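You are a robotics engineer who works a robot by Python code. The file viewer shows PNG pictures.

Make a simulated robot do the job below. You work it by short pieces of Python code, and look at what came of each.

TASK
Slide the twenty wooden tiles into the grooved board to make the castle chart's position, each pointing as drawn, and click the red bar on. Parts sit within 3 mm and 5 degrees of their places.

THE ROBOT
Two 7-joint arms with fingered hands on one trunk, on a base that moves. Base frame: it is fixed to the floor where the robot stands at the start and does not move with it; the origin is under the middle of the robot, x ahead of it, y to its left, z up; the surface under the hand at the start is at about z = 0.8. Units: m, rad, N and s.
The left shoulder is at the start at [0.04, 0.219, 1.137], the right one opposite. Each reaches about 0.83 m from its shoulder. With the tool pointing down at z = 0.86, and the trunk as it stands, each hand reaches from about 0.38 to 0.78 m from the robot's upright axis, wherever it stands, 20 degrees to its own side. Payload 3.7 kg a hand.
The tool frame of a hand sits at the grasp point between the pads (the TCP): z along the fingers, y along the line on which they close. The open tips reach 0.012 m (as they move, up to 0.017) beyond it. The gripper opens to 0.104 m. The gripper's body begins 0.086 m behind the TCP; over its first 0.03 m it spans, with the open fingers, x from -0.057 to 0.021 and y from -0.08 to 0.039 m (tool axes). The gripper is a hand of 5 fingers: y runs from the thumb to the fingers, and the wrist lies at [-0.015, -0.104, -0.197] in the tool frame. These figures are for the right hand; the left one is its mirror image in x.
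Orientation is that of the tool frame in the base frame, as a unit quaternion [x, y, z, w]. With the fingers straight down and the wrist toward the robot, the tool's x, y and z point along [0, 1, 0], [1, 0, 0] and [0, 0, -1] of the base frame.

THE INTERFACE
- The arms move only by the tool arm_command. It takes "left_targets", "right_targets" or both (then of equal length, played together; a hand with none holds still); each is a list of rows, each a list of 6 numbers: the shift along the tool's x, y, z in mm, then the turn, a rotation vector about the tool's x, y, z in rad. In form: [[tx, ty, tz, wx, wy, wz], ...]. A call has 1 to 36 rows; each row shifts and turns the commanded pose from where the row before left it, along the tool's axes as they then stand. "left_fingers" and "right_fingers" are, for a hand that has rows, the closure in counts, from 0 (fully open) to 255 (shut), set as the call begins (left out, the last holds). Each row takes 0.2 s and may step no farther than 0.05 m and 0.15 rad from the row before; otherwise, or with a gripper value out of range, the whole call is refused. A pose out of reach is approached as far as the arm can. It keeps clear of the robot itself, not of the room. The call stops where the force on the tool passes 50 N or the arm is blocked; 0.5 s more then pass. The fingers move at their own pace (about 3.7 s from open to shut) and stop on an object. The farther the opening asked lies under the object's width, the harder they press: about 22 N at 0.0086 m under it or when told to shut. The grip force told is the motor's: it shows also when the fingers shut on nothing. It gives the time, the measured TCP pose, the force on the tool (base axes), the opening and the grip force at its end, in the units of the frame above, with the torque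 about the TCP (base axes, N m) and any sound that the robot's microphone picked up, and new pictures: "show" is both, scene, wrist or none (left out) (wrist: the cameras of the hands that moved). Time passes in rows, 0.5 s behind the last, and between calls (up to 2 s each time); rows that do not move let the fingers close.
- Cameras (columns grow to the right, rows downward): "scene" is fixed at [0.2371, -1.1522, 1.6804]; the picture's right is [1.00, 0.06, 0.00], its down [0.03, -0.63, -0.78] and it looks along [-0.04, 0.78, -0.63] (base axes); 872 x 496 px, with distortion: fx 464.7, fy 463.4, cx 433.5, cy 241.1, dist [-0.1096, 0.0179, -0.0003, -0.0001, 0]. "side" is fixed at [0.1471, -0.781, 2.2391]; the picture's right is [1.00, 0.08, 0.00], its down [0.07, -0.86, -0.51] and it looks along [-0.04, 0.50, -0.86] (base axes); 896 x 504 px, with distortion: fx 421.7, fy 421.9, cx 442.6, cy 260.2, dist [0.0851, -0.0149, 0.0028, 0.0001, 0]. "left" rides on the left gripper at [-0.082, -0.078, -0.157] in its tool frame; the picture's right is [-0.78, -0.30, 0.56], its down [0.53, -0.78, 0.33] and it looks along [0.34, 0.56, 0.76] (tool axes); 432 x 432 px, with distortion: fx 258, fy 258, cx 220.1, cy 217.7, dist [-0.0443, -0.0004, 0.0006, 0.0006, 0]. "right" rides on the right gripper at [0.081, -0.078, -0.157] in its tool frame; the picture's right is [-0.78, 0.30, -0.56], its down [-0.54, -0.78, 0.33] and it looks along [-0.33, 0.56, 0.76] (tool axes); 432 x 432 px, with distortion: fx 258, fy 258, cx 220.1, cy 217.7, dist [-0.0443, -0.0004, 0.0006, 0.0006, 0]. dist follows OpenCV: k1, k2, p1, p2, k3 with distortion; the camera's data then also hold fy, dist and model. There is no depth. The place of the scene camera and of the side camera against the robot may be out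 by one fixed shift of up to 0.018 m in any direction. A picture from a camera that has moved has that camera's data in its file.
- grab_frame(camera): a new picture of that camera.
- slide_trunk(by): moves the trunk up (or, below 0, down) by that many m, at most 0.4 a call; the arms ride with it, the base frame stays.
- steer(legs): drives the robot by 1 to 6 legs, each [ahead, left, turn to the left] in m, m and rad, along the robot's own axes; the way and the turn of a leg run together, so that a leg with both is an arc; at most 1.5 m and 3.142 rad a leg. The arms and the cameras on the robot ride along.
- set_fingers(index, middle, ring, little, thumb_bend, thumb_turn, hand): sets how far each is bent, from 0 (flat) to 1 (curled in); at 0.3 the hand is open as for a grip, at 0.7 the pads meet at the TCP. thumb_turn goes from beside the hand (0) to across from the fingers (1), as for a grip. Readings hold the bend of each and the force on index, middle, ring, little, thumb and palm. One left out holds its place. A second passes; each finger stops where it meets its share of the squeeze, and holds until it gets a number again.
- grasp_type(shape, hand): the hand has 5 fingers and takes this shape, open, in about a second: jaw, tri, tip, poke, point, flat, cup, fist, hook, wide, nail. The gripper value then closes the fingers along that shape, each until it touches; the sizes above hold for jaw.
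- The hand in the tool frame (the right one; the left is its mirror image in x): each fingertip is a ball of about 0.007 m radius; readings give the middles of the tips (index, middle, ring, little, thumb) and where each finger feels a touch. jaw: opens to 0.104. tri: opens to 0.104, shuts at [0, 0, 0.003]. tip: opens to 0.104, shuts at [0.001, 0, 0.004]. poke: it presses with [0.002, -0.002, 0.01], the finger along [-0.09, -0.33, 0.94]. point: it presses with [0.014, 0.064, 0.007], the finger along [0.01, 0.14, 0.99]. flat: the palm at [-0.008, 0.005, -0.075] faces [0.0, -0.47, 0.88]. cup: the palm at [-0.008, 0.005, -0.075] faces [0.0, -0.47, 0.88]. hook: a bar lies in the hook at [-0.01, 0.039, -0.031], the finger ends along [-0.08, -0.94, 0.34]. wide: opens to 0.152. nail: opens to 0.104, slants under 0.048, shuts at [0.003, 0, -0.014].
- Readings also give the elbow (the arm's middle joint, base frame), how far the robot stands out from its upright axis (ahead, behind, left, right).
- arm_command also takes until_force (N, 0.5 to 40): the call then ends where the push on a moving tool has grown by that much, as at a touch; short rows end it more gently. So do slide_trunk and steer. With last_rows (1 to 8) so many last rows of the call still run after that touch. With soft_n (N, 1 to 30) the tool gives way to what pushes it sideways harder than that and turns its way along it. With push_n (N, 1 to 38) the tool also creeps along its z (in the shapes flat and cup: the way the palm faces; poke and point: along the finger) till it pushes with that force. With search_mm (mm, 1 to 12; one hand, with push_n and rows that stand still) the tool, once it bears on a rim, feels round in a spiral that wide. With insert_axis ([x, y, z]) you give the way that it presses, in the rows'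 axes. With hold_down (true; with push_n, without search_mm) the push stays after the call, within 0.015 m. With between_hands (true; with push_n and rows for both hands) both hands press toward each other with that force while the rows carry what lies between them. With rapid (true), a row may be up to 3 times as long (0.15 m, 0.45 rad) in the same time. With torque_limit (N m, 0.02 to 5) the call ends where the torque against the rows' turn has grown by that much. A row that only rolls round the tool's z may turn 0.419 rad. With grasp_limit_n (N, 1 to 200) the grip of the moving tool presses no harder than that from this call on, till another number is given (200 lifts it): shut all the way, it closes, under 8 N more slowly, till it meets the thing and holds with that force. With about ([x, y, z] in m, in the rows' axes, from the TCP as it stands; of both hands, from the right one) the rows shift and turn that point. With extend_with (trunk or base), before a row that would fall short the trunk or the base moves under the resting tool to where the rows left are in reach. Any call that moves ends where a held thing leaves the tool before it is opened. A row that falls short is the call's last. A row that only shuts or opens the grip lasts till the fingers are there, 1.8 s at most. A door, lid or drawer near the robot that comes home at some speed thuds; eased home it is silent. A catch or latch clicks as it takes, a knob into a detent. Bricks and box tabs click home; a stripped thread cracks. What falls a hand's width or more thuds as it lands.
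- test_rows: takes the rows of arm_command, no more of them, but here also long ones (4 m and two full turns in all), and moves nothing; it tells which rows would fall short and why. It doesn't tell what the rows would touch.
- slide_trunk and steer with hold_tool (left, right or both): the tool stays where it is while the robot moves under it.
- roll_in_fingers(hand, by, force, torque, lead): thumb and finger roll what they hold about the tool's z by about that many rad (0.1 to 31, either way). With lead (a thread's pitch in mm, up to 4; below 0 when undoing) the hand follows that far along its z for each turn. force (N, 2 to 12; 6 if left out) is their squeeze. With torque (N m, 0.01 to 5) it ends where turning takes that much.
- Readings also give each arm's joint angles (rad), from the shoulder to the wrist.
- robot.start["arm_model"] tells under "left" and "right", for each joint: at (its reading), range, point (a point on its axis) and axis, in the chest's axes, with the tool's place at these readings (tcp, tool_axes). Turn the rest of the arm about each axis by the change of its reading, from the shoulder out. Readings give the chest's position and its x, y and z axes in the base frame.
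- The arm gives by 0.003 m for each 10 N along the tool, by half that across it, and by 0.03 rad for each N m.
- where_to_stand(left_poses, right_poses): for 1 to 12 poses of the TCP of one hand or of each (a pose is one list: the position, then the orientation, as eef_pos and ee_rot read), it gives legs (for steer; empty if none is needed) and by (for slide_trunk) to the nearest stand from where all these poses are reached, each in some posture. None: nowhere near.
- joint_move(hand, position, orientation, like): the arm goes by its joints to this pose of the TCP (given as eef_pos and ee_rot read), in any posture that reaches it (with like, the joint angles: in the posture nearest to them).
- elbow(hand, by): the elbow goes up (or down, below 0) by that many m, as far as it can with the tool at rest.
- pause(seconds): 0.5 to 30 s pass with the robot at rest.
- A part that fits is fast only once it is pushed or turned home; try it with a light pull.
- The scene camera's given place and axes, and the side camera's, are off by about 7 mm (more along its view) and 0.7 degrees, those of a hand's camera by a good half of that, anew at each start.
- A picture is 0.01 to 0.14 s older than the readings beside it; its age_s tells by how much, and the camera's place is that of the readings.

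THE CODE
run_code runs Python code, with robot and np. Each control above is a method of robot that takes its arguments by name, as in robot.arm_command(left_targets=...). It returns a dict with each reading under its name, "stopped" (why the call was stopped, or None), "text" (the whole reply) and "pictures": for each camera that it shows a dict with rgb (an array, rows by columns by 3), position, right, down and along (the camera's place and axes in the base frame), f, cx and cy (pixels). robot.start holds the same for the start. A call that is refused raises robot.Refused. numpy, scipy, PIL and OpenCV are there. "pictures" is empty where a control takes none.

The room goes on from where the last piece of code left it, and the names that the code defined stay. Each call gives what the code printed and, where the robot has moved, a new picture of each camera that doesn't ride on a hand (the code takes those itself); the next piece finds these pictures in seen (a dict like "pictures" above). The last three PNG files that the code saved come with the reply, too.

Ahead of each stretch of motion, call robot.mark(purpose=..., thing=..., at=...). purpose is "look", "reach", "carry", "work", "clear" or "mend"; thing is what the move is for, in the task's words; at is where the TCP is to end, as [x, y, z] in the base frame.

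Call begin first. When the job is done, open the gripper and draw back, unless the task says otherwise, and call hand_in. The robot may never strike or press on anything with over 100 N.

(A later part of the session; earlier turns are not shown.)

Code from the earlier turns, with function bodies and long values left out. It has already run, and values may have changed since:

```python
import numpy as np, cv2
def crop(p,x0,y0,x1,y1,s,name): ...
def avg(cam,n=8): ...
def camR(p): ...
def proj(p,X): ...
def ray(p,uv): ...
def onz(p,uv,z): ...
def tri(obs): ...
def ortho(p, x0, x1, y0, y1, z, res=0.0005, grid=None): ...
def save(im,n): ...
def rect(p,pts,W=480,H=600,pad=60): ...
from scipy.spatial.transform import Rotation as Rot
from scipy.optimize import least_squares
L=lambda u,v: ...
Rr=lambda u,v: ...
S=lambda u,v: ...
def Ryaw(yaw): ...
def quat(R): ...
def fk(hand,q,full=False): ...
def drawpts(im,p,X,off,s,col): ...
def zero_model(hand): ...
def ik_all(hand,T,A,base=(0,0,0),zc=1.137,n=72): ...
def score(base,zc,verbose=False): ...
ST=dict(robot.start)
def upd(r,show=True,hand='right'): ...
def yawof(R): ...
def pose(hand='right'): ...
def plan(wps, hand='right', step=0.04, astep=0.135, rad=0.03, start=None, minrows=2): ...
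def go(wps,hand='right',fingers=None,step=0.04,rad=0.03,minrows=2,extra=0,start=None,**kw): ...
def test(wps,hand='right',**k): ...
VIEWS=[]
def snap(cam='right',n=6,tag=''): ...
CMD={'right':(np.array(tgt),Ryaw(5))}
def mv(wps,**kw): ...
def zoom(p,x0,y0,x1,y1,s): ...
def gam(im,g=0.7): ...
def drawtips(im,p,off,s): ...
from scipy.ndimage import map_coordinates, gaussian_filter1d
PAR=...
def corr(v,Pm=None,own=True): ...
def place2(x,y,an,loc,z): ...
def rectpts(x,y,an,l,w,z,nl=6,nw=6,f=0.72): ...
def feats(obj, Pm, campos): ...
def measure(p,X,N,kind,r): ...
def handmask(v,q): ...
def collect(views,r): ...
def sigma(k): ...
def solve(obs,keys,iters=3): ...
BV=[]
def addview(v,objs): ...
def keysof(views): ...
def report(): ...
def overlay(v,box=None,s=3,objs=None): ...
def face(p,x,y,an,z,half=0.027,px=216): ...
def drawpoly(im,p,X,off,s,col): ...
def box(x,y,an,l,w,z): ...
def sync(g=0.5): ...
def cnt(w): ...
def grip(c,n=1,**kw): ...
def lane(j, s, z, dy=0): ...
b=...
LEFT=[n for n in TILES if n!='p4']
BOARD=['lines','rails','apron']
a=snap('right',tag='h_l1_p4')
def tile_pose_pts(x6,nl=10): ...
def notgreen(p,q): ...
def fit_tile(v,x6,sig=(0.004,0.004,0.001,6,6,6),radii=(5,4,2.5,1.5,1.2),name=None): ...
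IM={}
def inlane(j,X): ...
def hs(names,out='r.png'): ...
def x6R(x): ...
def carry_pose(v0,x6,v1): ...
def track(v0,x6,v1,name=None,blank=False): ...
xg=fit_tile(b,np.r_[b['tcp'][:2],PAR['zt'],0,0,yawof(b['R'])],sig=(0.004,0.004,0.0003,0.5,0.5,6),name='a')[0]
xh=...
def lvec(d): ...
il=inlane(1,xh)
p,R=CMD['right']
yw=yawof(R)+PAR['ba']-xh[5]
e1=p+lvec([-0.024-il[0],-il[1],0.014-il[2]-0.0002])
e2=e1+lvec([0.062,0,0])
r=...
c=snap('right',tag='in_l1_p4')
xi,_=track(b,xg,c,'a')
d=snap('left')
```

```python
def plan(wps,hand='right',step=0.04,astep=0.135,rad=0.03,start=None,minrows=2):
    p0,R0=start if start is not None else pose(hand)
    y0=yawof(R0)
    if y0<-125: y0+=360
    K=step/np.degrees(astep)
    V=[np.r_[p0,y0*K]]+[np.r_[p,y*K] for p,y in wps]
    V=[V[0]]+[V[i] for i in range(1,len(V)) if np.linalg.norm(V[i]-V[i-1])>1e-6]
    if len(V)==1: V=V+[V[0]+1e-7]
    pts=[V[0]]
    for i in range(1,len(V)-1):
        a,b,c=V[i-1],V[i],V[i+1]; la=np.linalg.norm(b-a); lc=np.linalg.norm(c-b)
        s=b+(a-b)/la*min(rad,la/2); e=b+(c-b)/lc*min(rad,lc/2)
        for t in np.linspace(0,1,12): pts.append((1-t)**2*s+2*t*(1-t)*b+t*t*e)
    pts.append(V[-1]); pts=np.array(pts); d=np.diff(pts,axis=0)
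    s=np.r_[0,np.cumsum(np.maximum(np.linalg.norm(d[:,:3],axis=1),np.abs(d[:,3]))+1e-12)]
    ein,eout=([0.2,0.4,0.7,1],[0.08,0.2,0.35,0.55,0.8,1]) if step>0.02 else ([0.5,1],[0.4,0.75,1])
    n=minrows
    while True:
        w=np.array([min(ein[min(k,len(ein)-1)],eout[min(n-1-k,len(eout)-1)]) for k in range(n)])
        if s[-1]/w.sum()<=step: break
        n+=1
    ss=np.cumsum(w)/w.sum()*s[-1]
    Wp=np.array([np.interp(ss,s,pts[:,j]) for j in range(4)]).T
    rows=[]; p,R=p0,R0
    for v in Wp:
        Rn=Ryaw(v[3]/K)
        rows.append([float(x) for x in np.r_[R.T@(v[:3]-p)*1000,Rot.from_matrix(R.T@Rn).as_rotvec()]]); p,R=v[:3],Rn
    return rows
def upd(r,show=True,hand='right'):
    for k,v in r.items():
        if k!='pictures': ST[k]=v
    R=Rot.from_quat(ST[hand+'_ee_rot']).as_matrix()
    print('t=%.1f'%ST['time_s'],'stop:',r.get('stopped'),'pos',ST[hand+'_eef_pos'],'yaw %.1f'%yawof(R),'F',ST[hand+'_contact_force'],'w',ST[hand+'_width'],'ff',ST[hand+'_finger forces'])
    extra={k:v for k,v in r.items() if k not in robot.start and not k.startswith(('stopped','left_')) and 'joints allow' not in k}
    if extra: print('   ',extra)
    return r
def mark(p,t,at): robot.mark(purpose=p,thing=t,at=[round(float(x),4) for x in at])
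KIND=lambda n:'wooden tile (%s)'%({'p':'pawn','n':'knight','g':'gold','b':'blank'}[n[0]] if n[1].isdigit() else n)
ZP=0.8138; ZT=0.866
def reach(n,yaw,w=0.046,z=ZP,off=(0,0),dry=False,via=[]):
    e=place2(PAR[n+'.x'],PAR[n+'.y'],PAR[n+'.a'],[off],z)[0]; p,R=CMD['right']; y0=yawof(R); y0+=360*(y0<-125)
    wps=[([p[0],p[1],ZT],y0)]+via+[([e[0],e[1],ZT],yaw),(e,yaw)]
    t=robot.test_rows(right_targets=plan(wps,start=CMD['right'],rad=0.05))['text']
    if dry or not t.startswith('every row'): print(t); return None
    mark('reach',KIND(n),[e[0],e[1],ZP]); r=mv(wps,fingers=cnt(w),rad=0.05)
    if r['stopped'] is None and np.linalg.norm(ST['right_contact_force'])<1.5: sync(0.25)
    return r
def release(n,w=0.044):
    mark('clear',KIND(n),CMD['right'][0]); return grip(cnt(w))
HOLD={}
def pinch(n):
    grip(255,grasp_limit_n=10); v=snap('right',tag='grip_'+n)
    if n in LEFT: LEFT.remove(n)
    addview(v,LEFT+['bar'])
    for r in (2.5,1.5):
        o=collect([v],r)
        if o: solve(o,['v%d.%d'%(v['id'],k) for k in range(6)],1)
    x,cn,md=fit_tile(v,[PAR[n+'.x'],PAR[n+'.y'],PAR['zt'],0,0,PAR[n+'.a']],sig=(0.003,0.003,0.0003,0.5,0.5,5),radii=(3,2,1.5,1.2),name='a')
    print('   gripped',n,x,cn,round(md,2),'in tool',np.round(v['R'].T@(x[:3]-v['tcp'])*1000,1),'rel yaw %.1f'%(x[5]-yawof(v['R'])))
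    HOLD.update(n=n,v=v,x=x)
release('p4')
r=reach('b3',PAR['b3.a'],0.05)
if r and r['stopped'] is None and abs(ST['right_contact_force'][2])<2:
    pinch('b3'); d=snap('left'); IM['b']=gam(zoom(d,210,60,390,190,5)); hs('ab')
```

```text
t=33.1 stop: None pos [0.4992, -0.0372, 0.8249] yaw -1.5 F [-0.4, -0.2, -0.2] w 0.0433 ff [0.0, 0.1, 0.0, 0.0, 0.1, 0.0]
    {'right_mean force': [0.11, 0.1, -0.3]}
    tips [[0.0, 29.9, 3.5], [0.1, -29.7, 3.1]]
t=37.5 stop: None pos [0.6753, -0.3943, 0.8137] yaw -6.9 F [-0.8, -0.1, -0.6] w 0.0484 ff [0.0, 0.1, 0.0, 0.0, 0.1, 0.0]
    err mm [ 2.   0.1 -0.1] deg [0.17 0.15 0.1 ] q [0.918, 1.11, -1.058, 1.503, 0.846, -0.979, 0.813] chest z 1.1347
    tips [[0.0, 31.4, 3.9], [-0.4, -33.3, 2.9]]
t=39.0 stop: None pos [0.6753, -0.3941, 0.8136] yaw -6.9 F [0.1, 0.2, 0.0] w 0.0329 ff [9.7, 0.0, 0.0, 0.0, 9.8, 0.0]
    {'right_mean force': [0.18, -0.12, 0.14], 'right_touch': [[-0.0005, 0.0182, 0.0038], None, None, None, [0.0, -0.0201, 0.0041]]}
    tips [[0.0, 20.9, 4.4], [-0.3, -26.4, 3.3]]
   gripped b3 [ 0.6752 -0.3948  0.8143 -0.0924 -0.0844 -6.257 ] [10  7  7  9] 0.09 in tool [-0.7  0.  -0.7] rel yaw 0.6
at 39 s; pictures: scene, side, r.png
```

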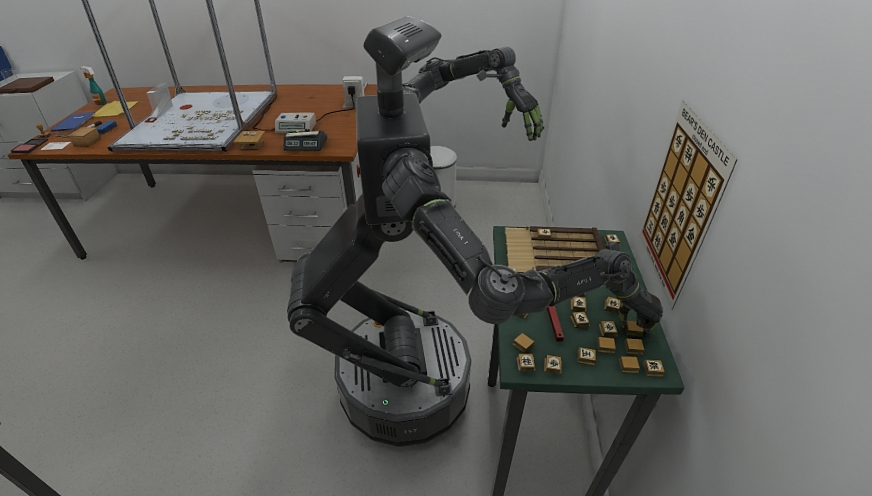

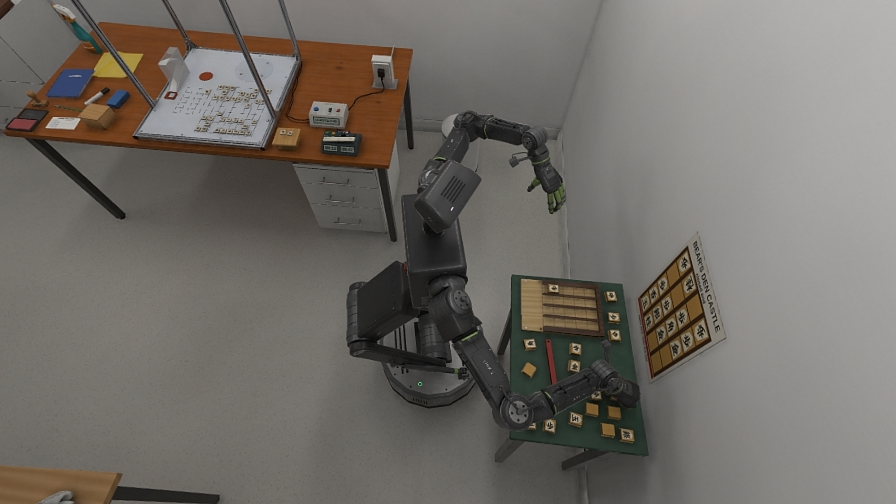

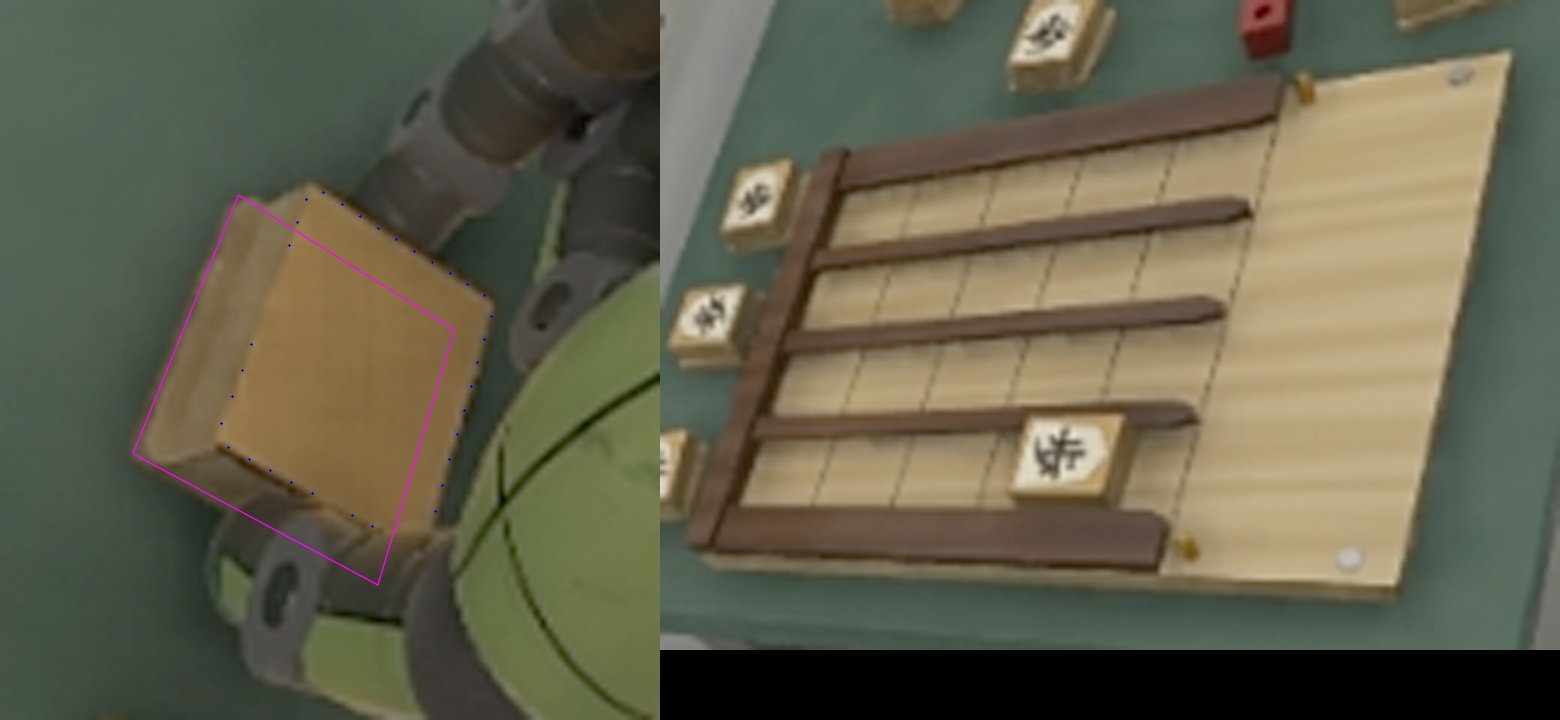

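```python
OCC={1}
_collect0=collect
def collect(views,r):
    out=[]
    for v,o,ok,q,n in _collect0(views,r):
        if o in BOARD and v.get('hulls'):
            k=np.array([all(cv2.pointPolygonTest(h,(float(a),float(b)),True)<-2 for h in v['hulls']) for a,b in q])
            ok=ok.copy(); ok[np.where(ok)[0][~k]]=False; q=q[k]; n=n[k]
            if ok.sum()<3: continue
        out.append((v,o,ok,q,n))
    return out
def boardview(v,extra=[]):
    addview(v,LEFT+BOARD+['bar']); p=corr(v)
    sets=[np.array([lane(j,s,z,d) for s in(0,0.19) for z in(0.81,0.825) for d in(-0.018,0.018)]) for j in OCC]+extra
    v['hulls']=[cv2.convexHull(proj(p,X).astype(np.float32)) for X in sets]
    for r in (2.5,1.5):
        o=collect([v],r)
        if o: st=solve(o,['v%d.%d'%(v['id'],k) for k in range(6)],1)
def wrap(a): return (a+180)%360-180
def carry(j,yaw,s0=-0.025,dry=False):
    n,v,x=HOLD['n'],HOLD['v'],HOLD['x']; p,R=CMD['right']; y0=yawof(R); y0+=360*(y0<-125)
    rel=x[5]-yawof(v['R']); yw=yaw+PAR['ba']-((rel+45)%90-45)
    o=Ryaw(yw)@(v['R'].T@(x[:3]-v['tcp'])); e=lane(j,s0,PAR['zf']+0.014+0.006)-o
    HOLD['dir']=wrap(yw+rel-PAR['ba']); print('   tile will point',round(HOLD['dir']))
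    wps=[([p[0],p[1],ZT],y0),([e[0],e[1],ZT],yw),(e,yw)]
    t=robot.test_rows(right_targets=plan(wps,start=CMD['right'],rad=0.05))['text']
    if dry or not t.startswith('every row'): print(t); return None
    mark('carry',KIND(n),e-[0,0,0.006]); r=mv(wps,rad=0.05)
    if r['stopped']: return None
    return look_held(j,'b')
def look_held(j,nm):
    n,v,x=HOLD['n'],HOLD['v'],HOLD['x']
    a=snap('right',tag='h_'+n); t=a['tcp']
    boardview(a,[np.vstack([box(t[0],t[1],0,0.046,0.046,t[2]+z) for z in(-0.015,0.004)])])
    blank=KIND(n).endswith('(blank)')
    xh,x0=track(v,x,a,nm,blank); HOLD['slip']=xh-x0
    if blank: xh=(xh+x0)/2
    HOLD['xh']=xh; print('   in lane',np.round(inlane(j,xh)*1000,1),'tilt',np.round(xh[3:5],1),'yaw %.1f'%wrap(xh[5]-PAR['ba'])); return xh
def insert(j,s1=0.037,s0=-0.024,dz=0.0004):
    xh=HOLD['xh']; il=inlane(j,xh); p,R=CMD['right']; y0=yawof(R); y0+=360*(y0<-125); yw=y0-((xh[5]-PAR['ba']+90)%180-90)
    assert abs(il[1])<0.004 and abs(yw-y0)<4 and np.abs(xh[3:5]).max()<4 and abs(il[2]-0.02)<0.003
    e1=p+lvec([s0-il[0],-il[1],0.014+dz-il[2]]); e2=e1+lvec([s1-s0,0,0])
    mark('work',KIND(HOLD['n']),e2)
    r=mv([(e1,yw),(e2,yw)],step=0.006,rad=0.002,until_force=6)
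    look_held(j,'c'); return r
if carry(1,0) is not None:
    r=insert(1); hs('bc')
```

```text
tile will point 0
t=43.5 stop: None pos [0.4347, -0.0374, 0.8308] yaw -1.6 F [-0.5, -0.4, -0.7] w 0.0328 ff [9.5, 0.0, 0.0, 0.0, 9.4, 0.0]
    {'right_touch': [[0.0008, 0.0175, 0.004], None, None, None, [0.0003, -0.0197, 0.003]]}
    err mm [ 0.5 -2.5  1.6] deg [-0.08  0.08  0.15] q [1.058, 0.386, -1.473, 2.143, 0.469, -1.915, 1.756] chest z 1.1355
    tips [[0.0, 20.9, 4.4], [-0.3, -26.4, 3.3]]
   slip since grip mm/deg [ 1.9 -2.1 -4.3 -4.2 -0.2 -0.7] rms 7.9
   in lane [-23.1  -2.1  17.7] tilt [-2.4 -0.3] yaw -0.3
t=45.3 stop: stopped in row 6 (right hand): the force on the tool changed by as much as was asked; the commanded pose now lies on the row's line, as far along as the tool got pos [0.4494, -0.0347, 0.8257] yaw -1.0 F [0.1, 0.4, 1.2] w 0.0301 ff [9.6, 0.1, 0.0, 0.1, 9.8, 0.0]
    {'right_touch': [[-0.0003, 0.0179, 0.0045], None, None, None, [0.0001, -0.0196, 0.0029]]}
    tips [[0.0, 20.9, 4.4], [-0.5, -24.3, 2.7]]
   slip since grip mm/deg [ 0.5 -0.9 -1.5 -2.7  0.4 -0.7] rms 7.3
   in lane [-8.1  0.1 15.1] tilt [-1.9  0.4] yaw 0.3
at 45 s; pictures: scene, side, r.png
```

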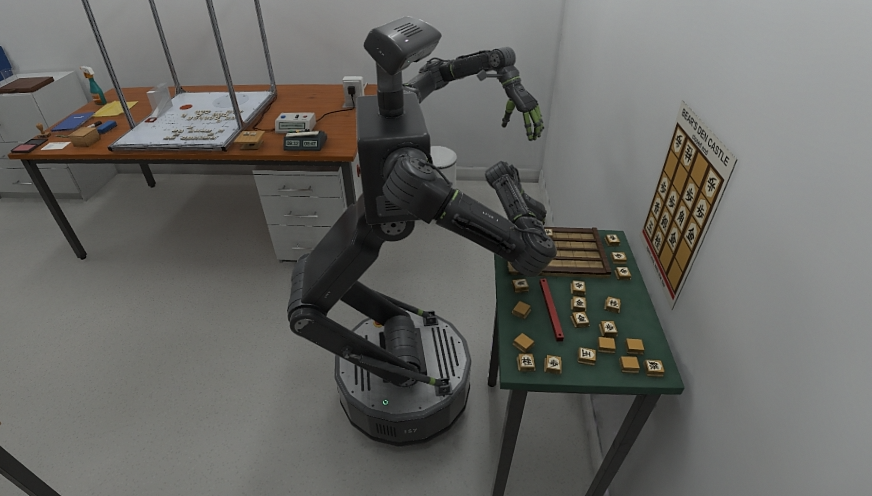

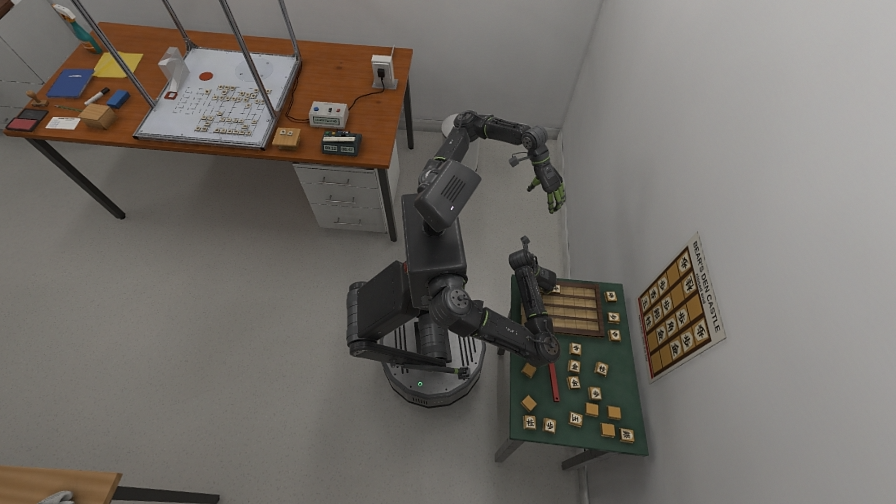

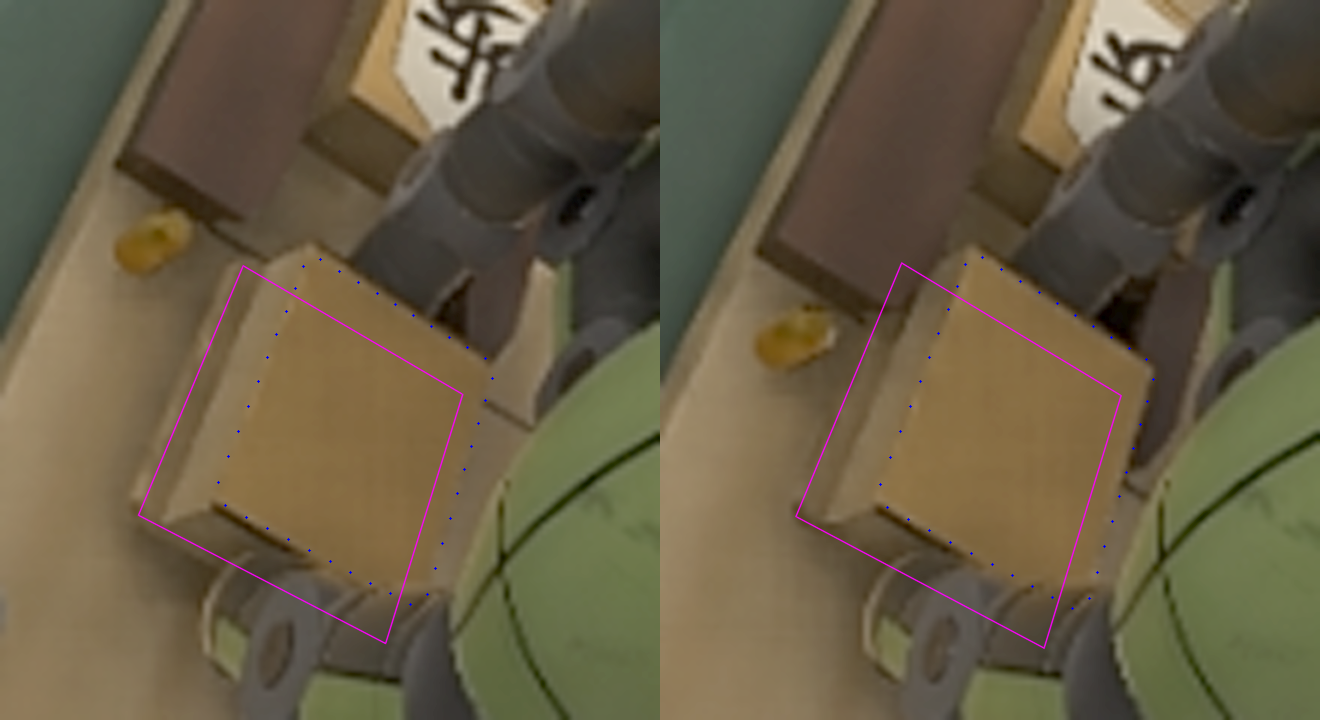

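```python
def look_held(j,nm):
    n,v,x=HOLD['n'],HOLD['v'],HOLD['x']
    a=snap('right',tag='h_'+n); t=a['tcp']
    boardview(a,[np.vstack([box(t[0],t[1],0,0.046,0.046,t[2]+z) for z in(-0.015,0.004)])])
    xh=carry_pose(v,x,a)
    if KIND(n).endswith('(blank)'):
        p1=corr(a); c=proj(p1,xh[:3]).astype(int); bx=(max(c[0]-60,0),max(c[1]-70,0),c[0]+50,c[1]+50); im=gam(zoom(a,*bx,6),0.65)
        drawpts(im,p1,tile_pose_pts(xh)[0],bx[:2],6,(0,0,255)); drawpoly(im,p1,box(0,0,0,0.038,0.038,-0.014)@x6R(xh).T+xh[:3],bx[:2],6,(255,0,255)); IM[nm]=im
    else:
        xt,_=track(v,x,a,nm); d=xt[:3]-corr(a)['position']; xt[:3]+=d/d[2]*(xh[2]-xt[2]); xh=xt
    HOLD['xh']=xh; print('   in lane',np.round(inlane(j,xh)*1000,1),'tilt',np.round(xh[3:5],1),'yaw %.1f'%wrap(xh[5]-PAR['ba'])); return xh
xh=look_held(1,'b'); il=inlane(1,xh); p,R=CMD['right']; yw=yawof(R)
e1=p+lvec([0,-il[1],0.0143-il[2]]); e2=e1+lvec([0.037-il[0],0,0])
mark('work',KIND('b3'),e2)
r=mv([(e1,yw),(e2,yw)],step=0.005,rad=0.001,until_force=6)
look_held(1,'c'); hs('bc')
```

```text
in lane [-8.3  0.5 15.8] tilt [-0.6  0.2] yaw 0.6
t=47.8 stop: None pos [0.4938, -0.0365, 0.8252] yaw -1.3 F [-0.4, 0.7, 2.8] w 0.0301 ff [10.3, 0.0, 0.0, 0.1, 11.0, 0.1]
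    {'right_touch': [[-0.0001, 0.0166, 0.0035], None, None, None, [-0.0006, -0.0207, 0.0035]]}
    err mm [-0.9 -0.4  1. ] deg [-0.08  0.08  0.14] q [1.082, 0.424, -1.422, 1.981, 0.489, -1.752, 1.62] chest z 1.1356
    tips [[0.0, 20.9, 4.4], [-0.5, -25.8, 3.1]]
   in lane [34.8  0.7 16. ] tilt [-0.2  0. ] yaw 0.4
at 48 s; pictures: scene, side, r.png
```

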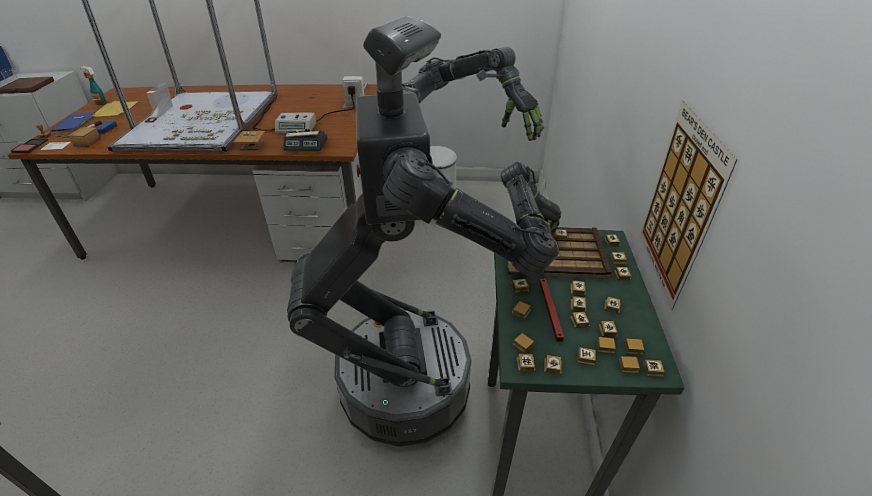

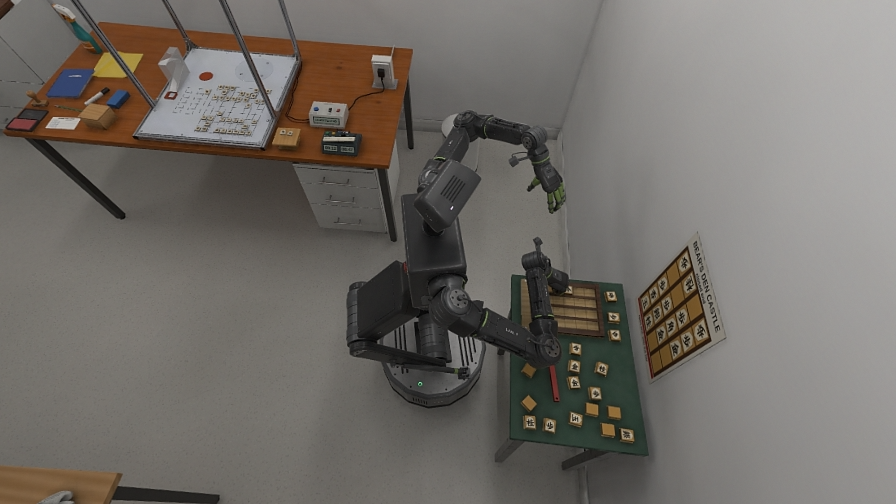

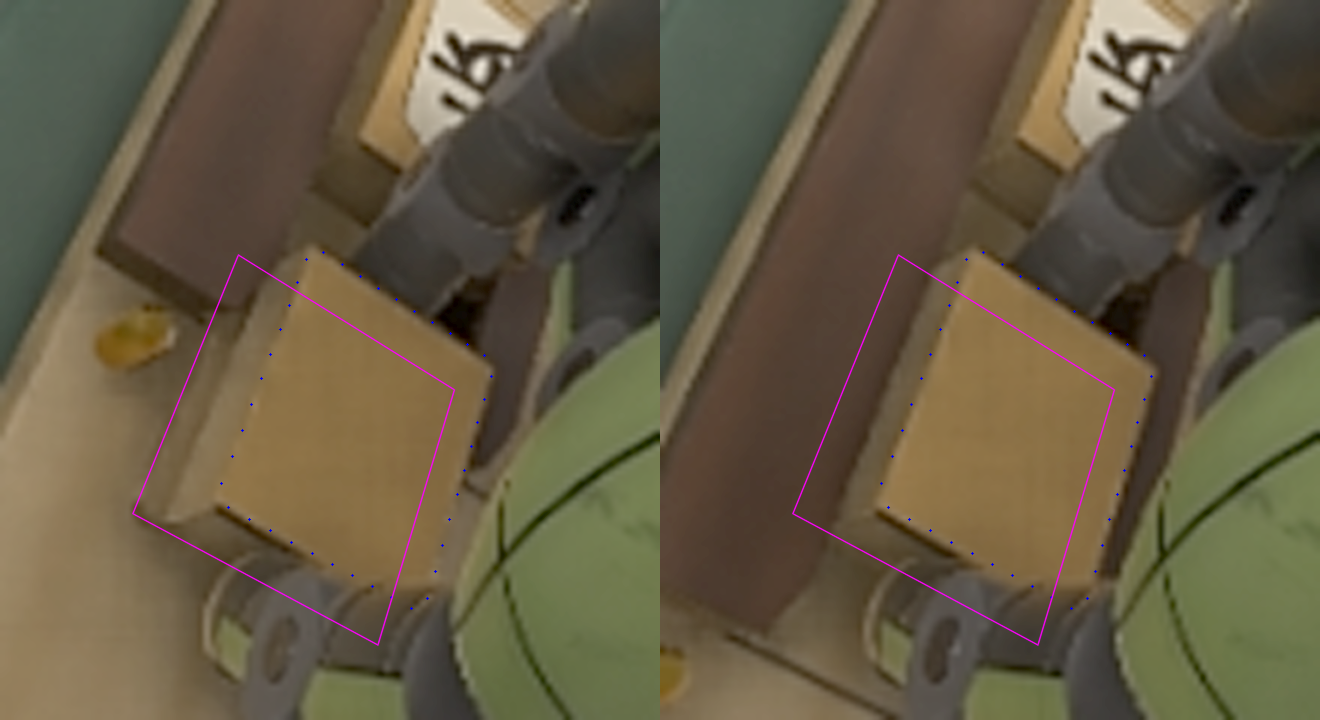

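```python
_sigma0=sigma
def sigma(k): return (0.8117,0.0003) if k=='zf' else _sigma0(k)
for r in (1.5,1.5): print(solve(collect(BV,r),keysof(BV),1))
report(); TH=0.016
v=BV[-1]
xp,cn,md=fit_tile(v,np.r_[lane(1,0.09,PAR['zf']+TH),0,0,PAR['ba']],sig=(0.006,0.001,0.0003,0.3,0.3,1),name='a'); print('pawn',inlane(1,xp)*1000,cn)
print('blank',inlane(1,fit_tile(v,np.r_[lane(1,0.035,PAR['zf']+TH),0,0,PAR['ba']],sig=(0.006,0.001,0.0003,0.3,0.3,1),radii=(2,1.5),name='b')[0])*1000, 'tcp',inlane(1,v['tcp'])*1000)
hs('ab')
for n in ['p2','lance','p3']: print(n,inlane(2.5,[PAR[n+'.x'],PAR[n+'.y'],0.8])*1000,PAR[n+'.x'])
C=[corr(v) for v in BV]
X=tri([(C[6],(100+251/7-.4,180+598/7-.4)),(C[5],(368/2.5-.3,468/2.5-.3)),(C[0],L(509,49))])[0]; print('end wall back',inlane(2.5,X)*1000)
print('chart',tri([(C[0],(471/2-.25,233/2-.25)),(C[1],(483/4-.4,20+64/4-.4)),(C[5],(309/2.5-.3,147/2.5-.3)),(C[6],(274/3-.3,72/3-.3))])[0])
reach('p2',PAR['p2.a'],dry=True); reach('p9',PAR['p9.a'],dry=True); reach('p12',PAR['p12.a'],dry=True); reach('lance',PAR['lance.a']+90,dry=True); reach('lance',PAR['lance.a'],dry=True)
```

```text
(4814, np.float64(0.10285594792405195), np.float64(0.005608641462401329))
(4814, np.float64(0.10125828996946752), np.float64(0.005608641462401329))
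{'l': ((35.82), (0.06)), 'w': ((30.98), (0.06)), 'zt': ((816.16), (0.37)), 'bx': ((458.06), (0.89)), 'by': ((-100.28), (0.82)), 'ba': ((-1.11), (0.06)), 'zf': ((811.64), (0.3)), 'zr': ((819.37), (0.41)), 'tr': ((4.27), (0.38)), 'pitch': ((43.07), (0.05)), 'rw': ((5.04), (0.09)), 'cell': ((38.29), (0.05)), 'apron': ((75.23), (0.17)), 'bw': ((102.04), (0.11)), 'rx': ((477.94), (0.94)), 'ry': ((-332.25), (0.87)), 'ra': ((4.51), (0.12)), 'rl': ((204.21), (0.44)), 'rwid': ((16.01), (0.14)), 'rz': ((815.87), (0.52))}
left [ 0.607  -0.7261 -4.0578 -8.2536  3.3537 -5.9779] [0.7885 0.9575 0.8733 1.4644 1.5292 1.3702]
right [-0.627  -0.5155 -3.2971 -1.4702  4.8447 -1.246 ] [0.7578 0.8124 0.6792 0.9139 0.8045 0.8924]
pawn [87.522  -0.0346 15.9642] [ 6  3 10  0]
blank [34.0521  0.4398 16.3823] tcp [34.5013 -0.1362 13.5577]
p2 [247.3601 -21.6371 -11.6423] 0.704949534280835
lance [247.561   60.3255 -11.6423] 0.7067394104508228
p3 [243.7637 -89.1856 -11.6423] 0.7000442045714874
end wall back [ 204.9263 -101.281    10.3196]
chart [ 0.7755 -0.0726  0.8652]
every row is in reach
right fingertips at the last pose, as now bent (base frame): [[0.726, -0.126, 0.81], [0.702, -0.134, 0.873], [0.7, -0.151, 0.88], [0.698, -0.163, 0.884], [0.678, -0.126, 0.811]]
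every row is in reach
right fingertips at the last pose, as now bent (base frame): [[0.61, -0.375, 0.81], [0.618, -0.399, 0.873], [0.635, -0.401, 0.88], [0.647, -0.402, 0.884], [0.612, -0.423, 0.811]]
every row is in reach
right fingertips at the last pose, as now bent (base frame): [[0.463, -0.485, 0.81], [0.467, -0.51, 0.873], [0.483, -0.515, 0.88], [0.495, -0.519, 0.884], [0.456, -0.533, 0.811]]
every row is in reach
right fingertips at the last pose, as now bent (base frame): [[0.728, -0.042, 0.811], [0.705, -0.052, 0.873], [0.704, -0.069, 0.88], [0.703, -0.081, 0.884], [0.68, -0.047, 0.811]]
right hand would fall short: row 13, 14, 15, 17 (row 13: the arm is stretched; short by 0.01 m and 0.07 rad; no clear posture reaches the last pose from here; it does with the base 0.1 m ahead and 0.0 to the left and the trunk moved by -0.15; it does with the tool turned by [0.401, -0.332, 0.0] rad about the base axes; with extend_with the robot looks for a place from which the rows are in reach)
right fingertips at the last pose, as now bent (base frame): [[0.708, -0.066, 0.81], [0.698, -0.043, 0.873], [0.681, -0.042, 0.88], [0.669, -0.042, 0.884], [0.703, -0.018, 0.811]]
at 48 s; pictures: scene, side, r.png
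```

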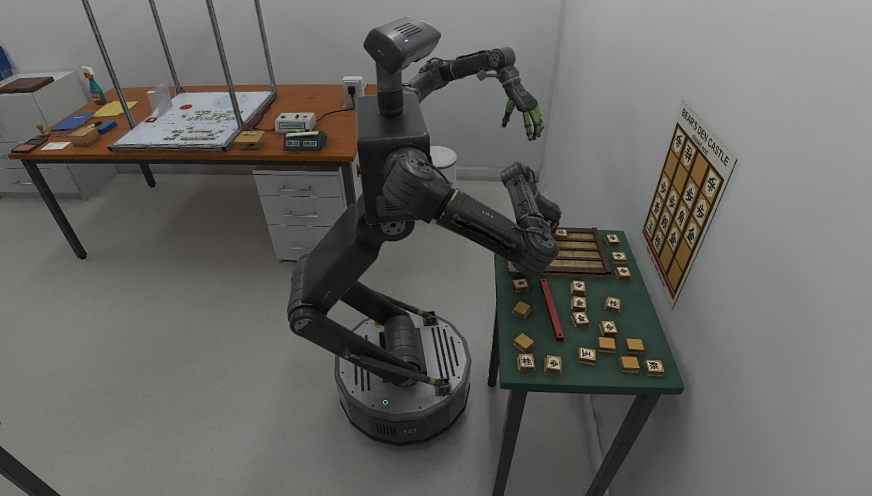

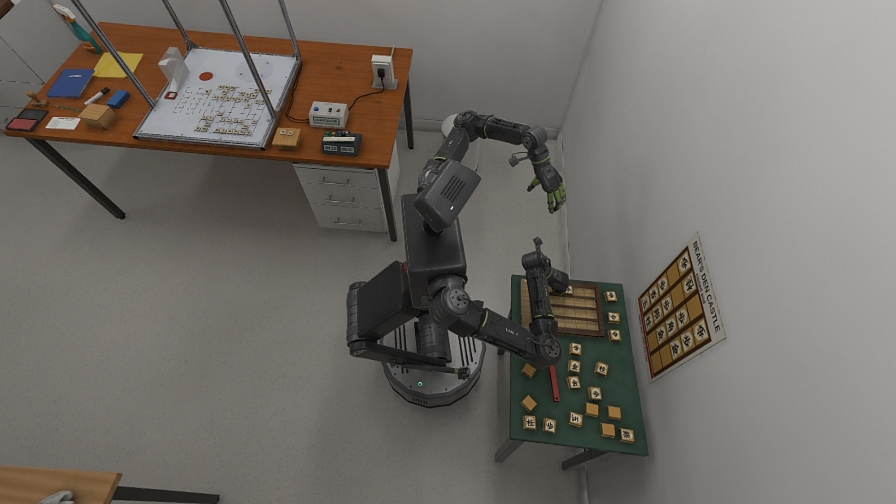

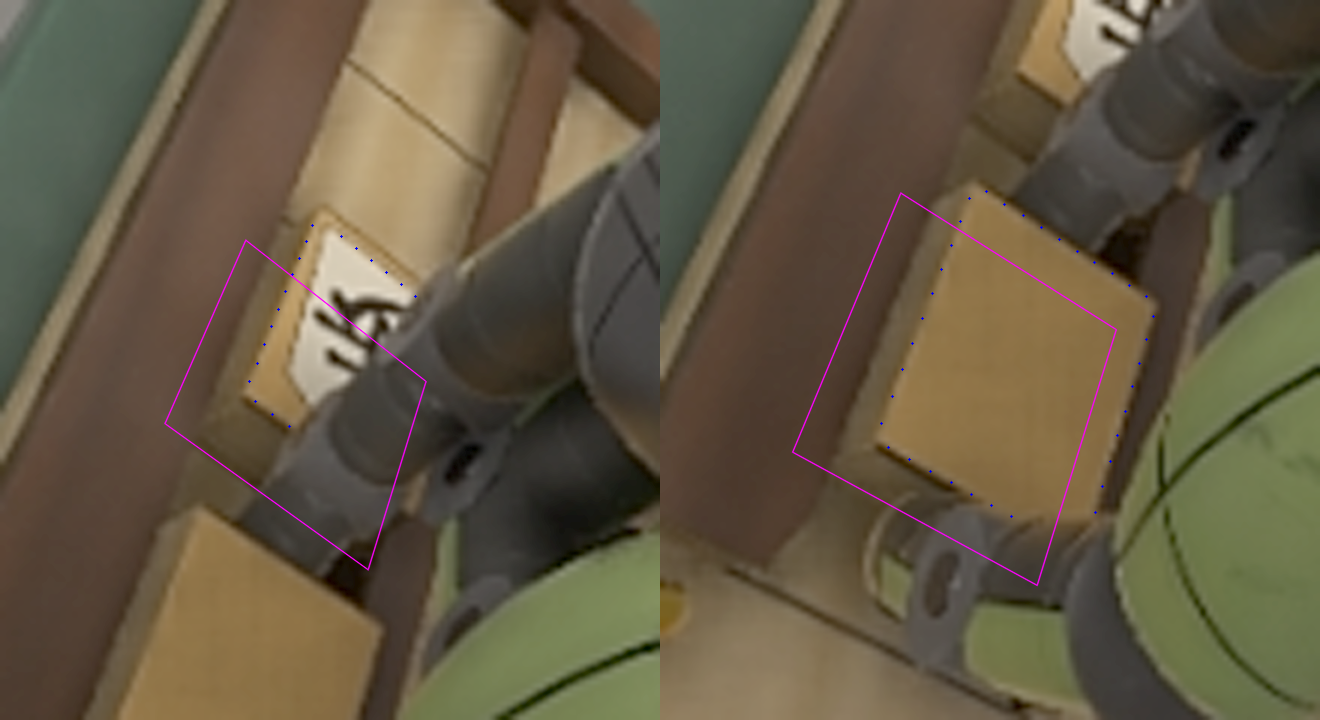

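```python
def see_tile(n,nm='a'):
    v=snap('right',tag='hov_'+n); addview(v,LEFT+['bar'])
    for r in (2.5,1.5): solve(collect([v],r),['v%d.%d'%(v['id'],k) for k in range(6)],1)
    x,cn,md=fit_tile(v,[PAR[n+'.x'],PAR[n+'.y'],PAR['zt'],0,0,PAR[n+'.a']],sig=(0.003,0.003,0.0003,0.5,0.5,5),radii=(3,2,1.5,1.2),name=nm)
    print('   seen',n,x,cn,'model',np.round([PAR[n+'.x'],PAR[n+'.y'],PAR[n+'.a']],4)); return v,x
def mount():
    V=[v for v in VIEWS if v['cam']=='right']
    return np.mean([v['R'].T@(v['position']-v['tcp']) for v in V],0),Rot.from_matrix([v['R'].T@camR(v).T for v in V]).mean().as_matrix()
def tcp_by_vision(v):
    Pm=dict(PAR)
    for k in range(6): Pm['right.%d'%k]=0
    p=corr(v,Pm); t,M=mount(); R=camR(p).T@M.T; return p['position']-R@t
def lower(n,yaw,off=(0,0),z=ZP,nm='b'):
    v,x=see_tile(n,nm); t=(tcp_by_vision(v)+v['tcp'])/2; print('   tcp vision-reading',np.round((tcp_by_vision(v)-v['tcp'])*1000,1))
    e=place2(PAR[n+'.x'],PAR[n+'.y'],PAR[n+'.a'],[off],z)[0]; p,R=CMD['right']; e=p+(e-t)
    assert np.linalg.norm(x[:2]-[PAR[n+'.x'],PAR[n+'.y']])<0.002
    return mv([([e[0],e[1],p[2]-0.005],yaw),(e,yaw)],step=0.006,rad=0.003,until_force=3)
def okk(r): return bool(r) and r['stopped'] is None and np.linalg.norm(ST['right_contact_force'])<2
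release('b3',0.040)
r=reach('p2',PAR['p2.a'],0.040,z=0.842)
if okk(r): r=lower('p2',PAR['p2.a'],off=(0.001,0))
if okk(r): pinch('p2'); hs('ba')
```

```text
t=49.0 stop: None pos [0.4929, -0.0356, 0.823] yaw -1.3 F [0.4, 0.2, 1.2] w 0.0374 ff [0.9, 0.0, 0.0, 0.0, 0.0, 0.0]
    {'right_mean force': [-0.59, 0.23, 1.61], 'right_touch': [[0.0024, 0.0288, 0.0115], None, None, None, None]}
    tips [[-1.3, 26.3, 3.8], [-0.8, -30.1, 3.2]]
t=51.6 stop: None pos [0.7039, -0.1258, 0.8419] yaw -0.8 F [-0.1, 0.3, -0.2] w 0.0388 ff [0.0, 0.0, 0.1, 0.0, 0.1, 0.0]
    err mm [-1.   0.9 -0.1] deg [-0.16 -0.16  0.05] q [1.208, 0.527, -1.288, 1.346, 0.684, -1.248, 1.072] chest z 1.1362
    tips [[-0.8, 27.2, 4.7], [0.3, -28.1, 2.4]]
   seen p2 [ 0.7047 -0.1267  0.8162  0.2289 -0.4759 -0.8862] [10  6 10  8] model [ 0.7049 -0.1267 -0.8633]
   tcp vision-reading [ 0.7 -0.2 -0.3]
t=53.5 stop: None pos [0.7069, -0.1267, 0.8136] yaw -0.8 F [0.4, 0.4, -0.9] w 0.0388 ff [0.1, 0.0, 0.0, 0.1, 0.0, 0.0]
    err mm [ 0.5  0.6 -0.4] deg [ 0.16 -0.    0.05] q [1.164, 0.515, -1.292, 1.304, 0.656, -1.189, 1.077] chest z 1.1362
    tips [[-0.8, 27.2, 4.7], [0.3, -28.1, 2.4]]
t=54.6 stop: None pos [0.7069, -0.127, 0.8138] yaw -0.8 F [-0.2, 0.0, -0.1] w 0.0321 ff [10.6, 0.0, 0.0, 0.0, 10.4, 0.1]
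    {'right_mean force': [0.23, -0.24, 0.14], 'right_touch': [[0.0007, 0.019, 0.0043], None, None, None, [-0.0005, -0.0195, 0.0031]]}
    tips [[-0.7, 23.0, 4.1], [0.2, -23.6, 3.4]]
   gripped p2 [ 0.7077 -0.1268  0.8163  0.1301 -0.349  -0.6188] [10  7  3  9] 0.07 in tool [ 0.2  0.8 -2.5] rel yaw 0.2
at 55 s; pictures: scene, side, r.png
```

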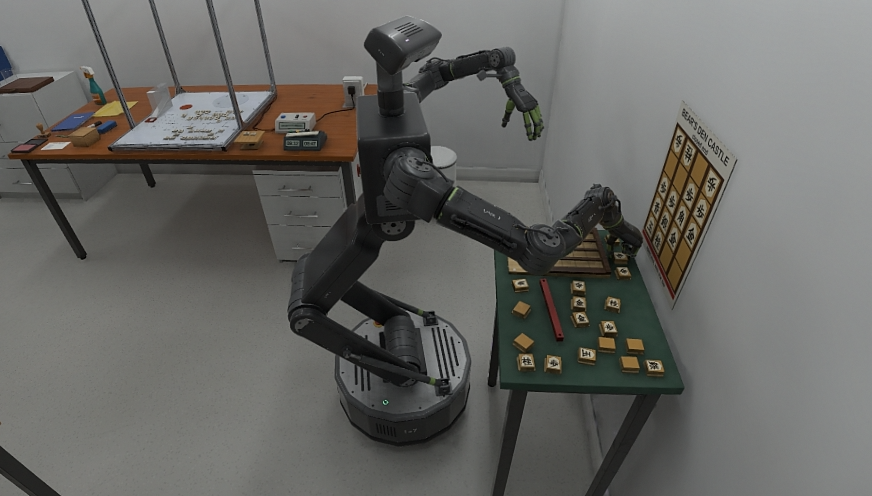

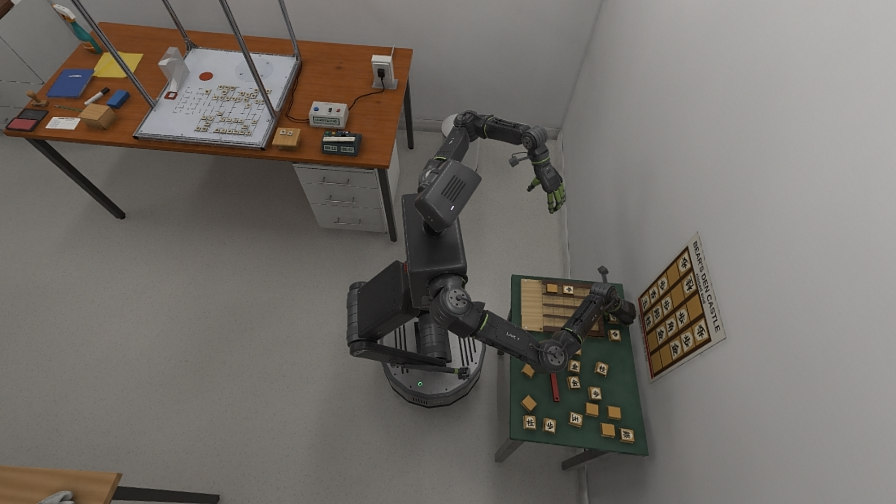

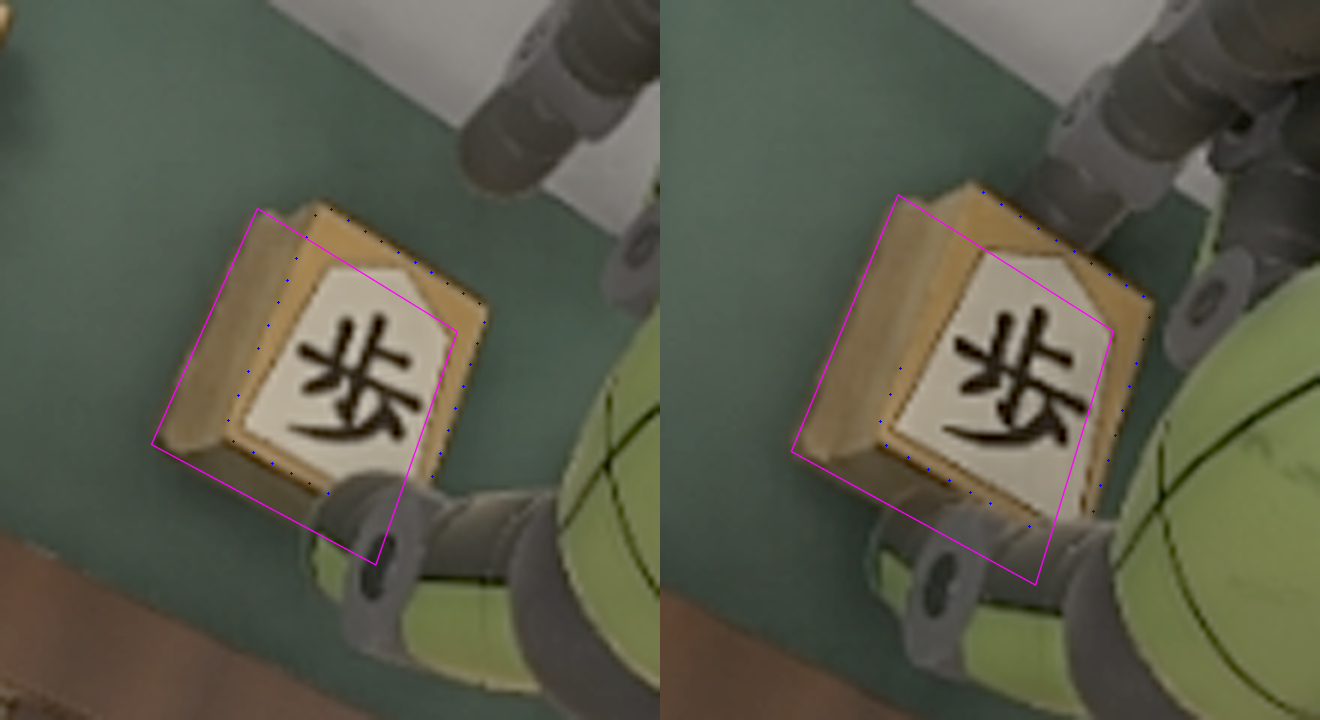

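```python
def carry(j,yaw,s0=-0.025,dry=False):
    n,v,x=HOLD['n'],HOLD['v'],HOLD['x']; p,R=CMD['right']; y0=yawof(R); y0+=360*(y0<-125)
    rel=x[5]-yawof(v['R']); yw=yaw+PAR['ba']-((rel+45)%90-45)
    o=Ryaw(yw)@(v['R'].T@(x[:3]-v['tcp'])); e=lane(j,s0,PAR['zf']+TH+0.005)-o
    HOLD['dir']=wrap(yw+rel-PAR['ba']); print('   tile will point',round(HOLD['dir']))
    wps=[([p[0],p[1],ZT+0.004],y0),([e[0],e[1],ZT],yw),(e,yw)]
    t=robot.test_rows(right_targets=plan(wps,start=CMD['right'],rad=0.05))['text']
    if dry or not t.startswith('every row'): print(t); return None
    mark('carry',KIND(n),e-[0,0,0.005]); r=mv(wps,rad=0.05)
    if r['stopped']: return None
    return look_held(j,'b')
def insert(j,s1=0.037,s0=-0.024,dz=-0.0002):
    xh=HOLD['xh']; il=inlane(j,xh); p,R=CMD['right']; y0=yawof(R); y0+=360*(y0<-125); yw=y0-((xh[5]-PAR['ba']+90)%180-90)
    assert abs(il[1])<0.004 and abs(yw-y0)<4 and np.abs(xh[3:5]).max()<4 and abs(il[2]-TH-0.005)<0.003
    e1=p+lvec([s0-il[0],-0.8*il[1],TH+dz-il[2]]); e2=e1+lvec([s1-s0,0,0])
    mark('work',KIND(HOLD['n']),e2)
    r=mv([(e1,yw),(e2,yw)],step=0.005,rad=0.002,until_force=8)
    OCC.add(j); look_held(j,'c'); return r
if carry(1,0) is not None:
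    r=insert(1); hs('bc')
```

```text
tile will point 0
t=57.8 stop: None pos [0.4351, -0.0348, 0.8332] yaw -1.5 F [0.7, 0.0, 0.1] w 0.0321 ff [10.5, 0.0, 0.0, 0.1, 10.4, 0.0]
    {'right_touch': [[0.0001, 0.0193, 0.0045], None, None, None, [-0.0003, -0.0189, 0.003]]}
    err mm [1.6 0.6 3.1] deg [ 0.16 -0.16 -0.16] q [1.164, 0.389, -1.576, 2.15, 0.543, -1.864, 1.854] chest z 1.1363
    tips [[-0.7, 23.0, 4.1], [0.2, -23.6, 3.4]]
   slip since grip mm/deg [ 0.  -0.  -0.1  0.2  0.2  0. ] rms 1.9
   in lane [-25.    0.2  22.4] tilt [ 0.1 -0.2] yaw 0.0
t=61.2 stop: None pos [0.4938, -0.0364, 0.8262] yaw -1.3 F [-0.9, -0.7, 2.8] w 0.0327 ff [10.2, 0.0, 0.1, 0.0, 10.9, 0.0]
    {'right_touch': [[0.0005, 0.0194, 0.0046], None, None, None, [-0.0008, -0.0193, 0.0032]]}
    err mm [-1.7  0.3  2.7] deg [ 0.16 -0.16  0.04] q [1.204, 0.438, -1.555, 1.986, 0.567, -1.691, 1.726] chest z 1.1338
    tips [[-0.7, 23.0, 4.1], [0.2, -23.6, 3.4]]
   slip since grip mm/deg [-0.  -0.2  0.  -0.1 -0.2  0.3] rms 3.2
   in lane [36.3 -0.1 16.1] tilt [-0.2 -0.5] yaw 0.2
at 61 s; pictures: scene, side, r.png
```

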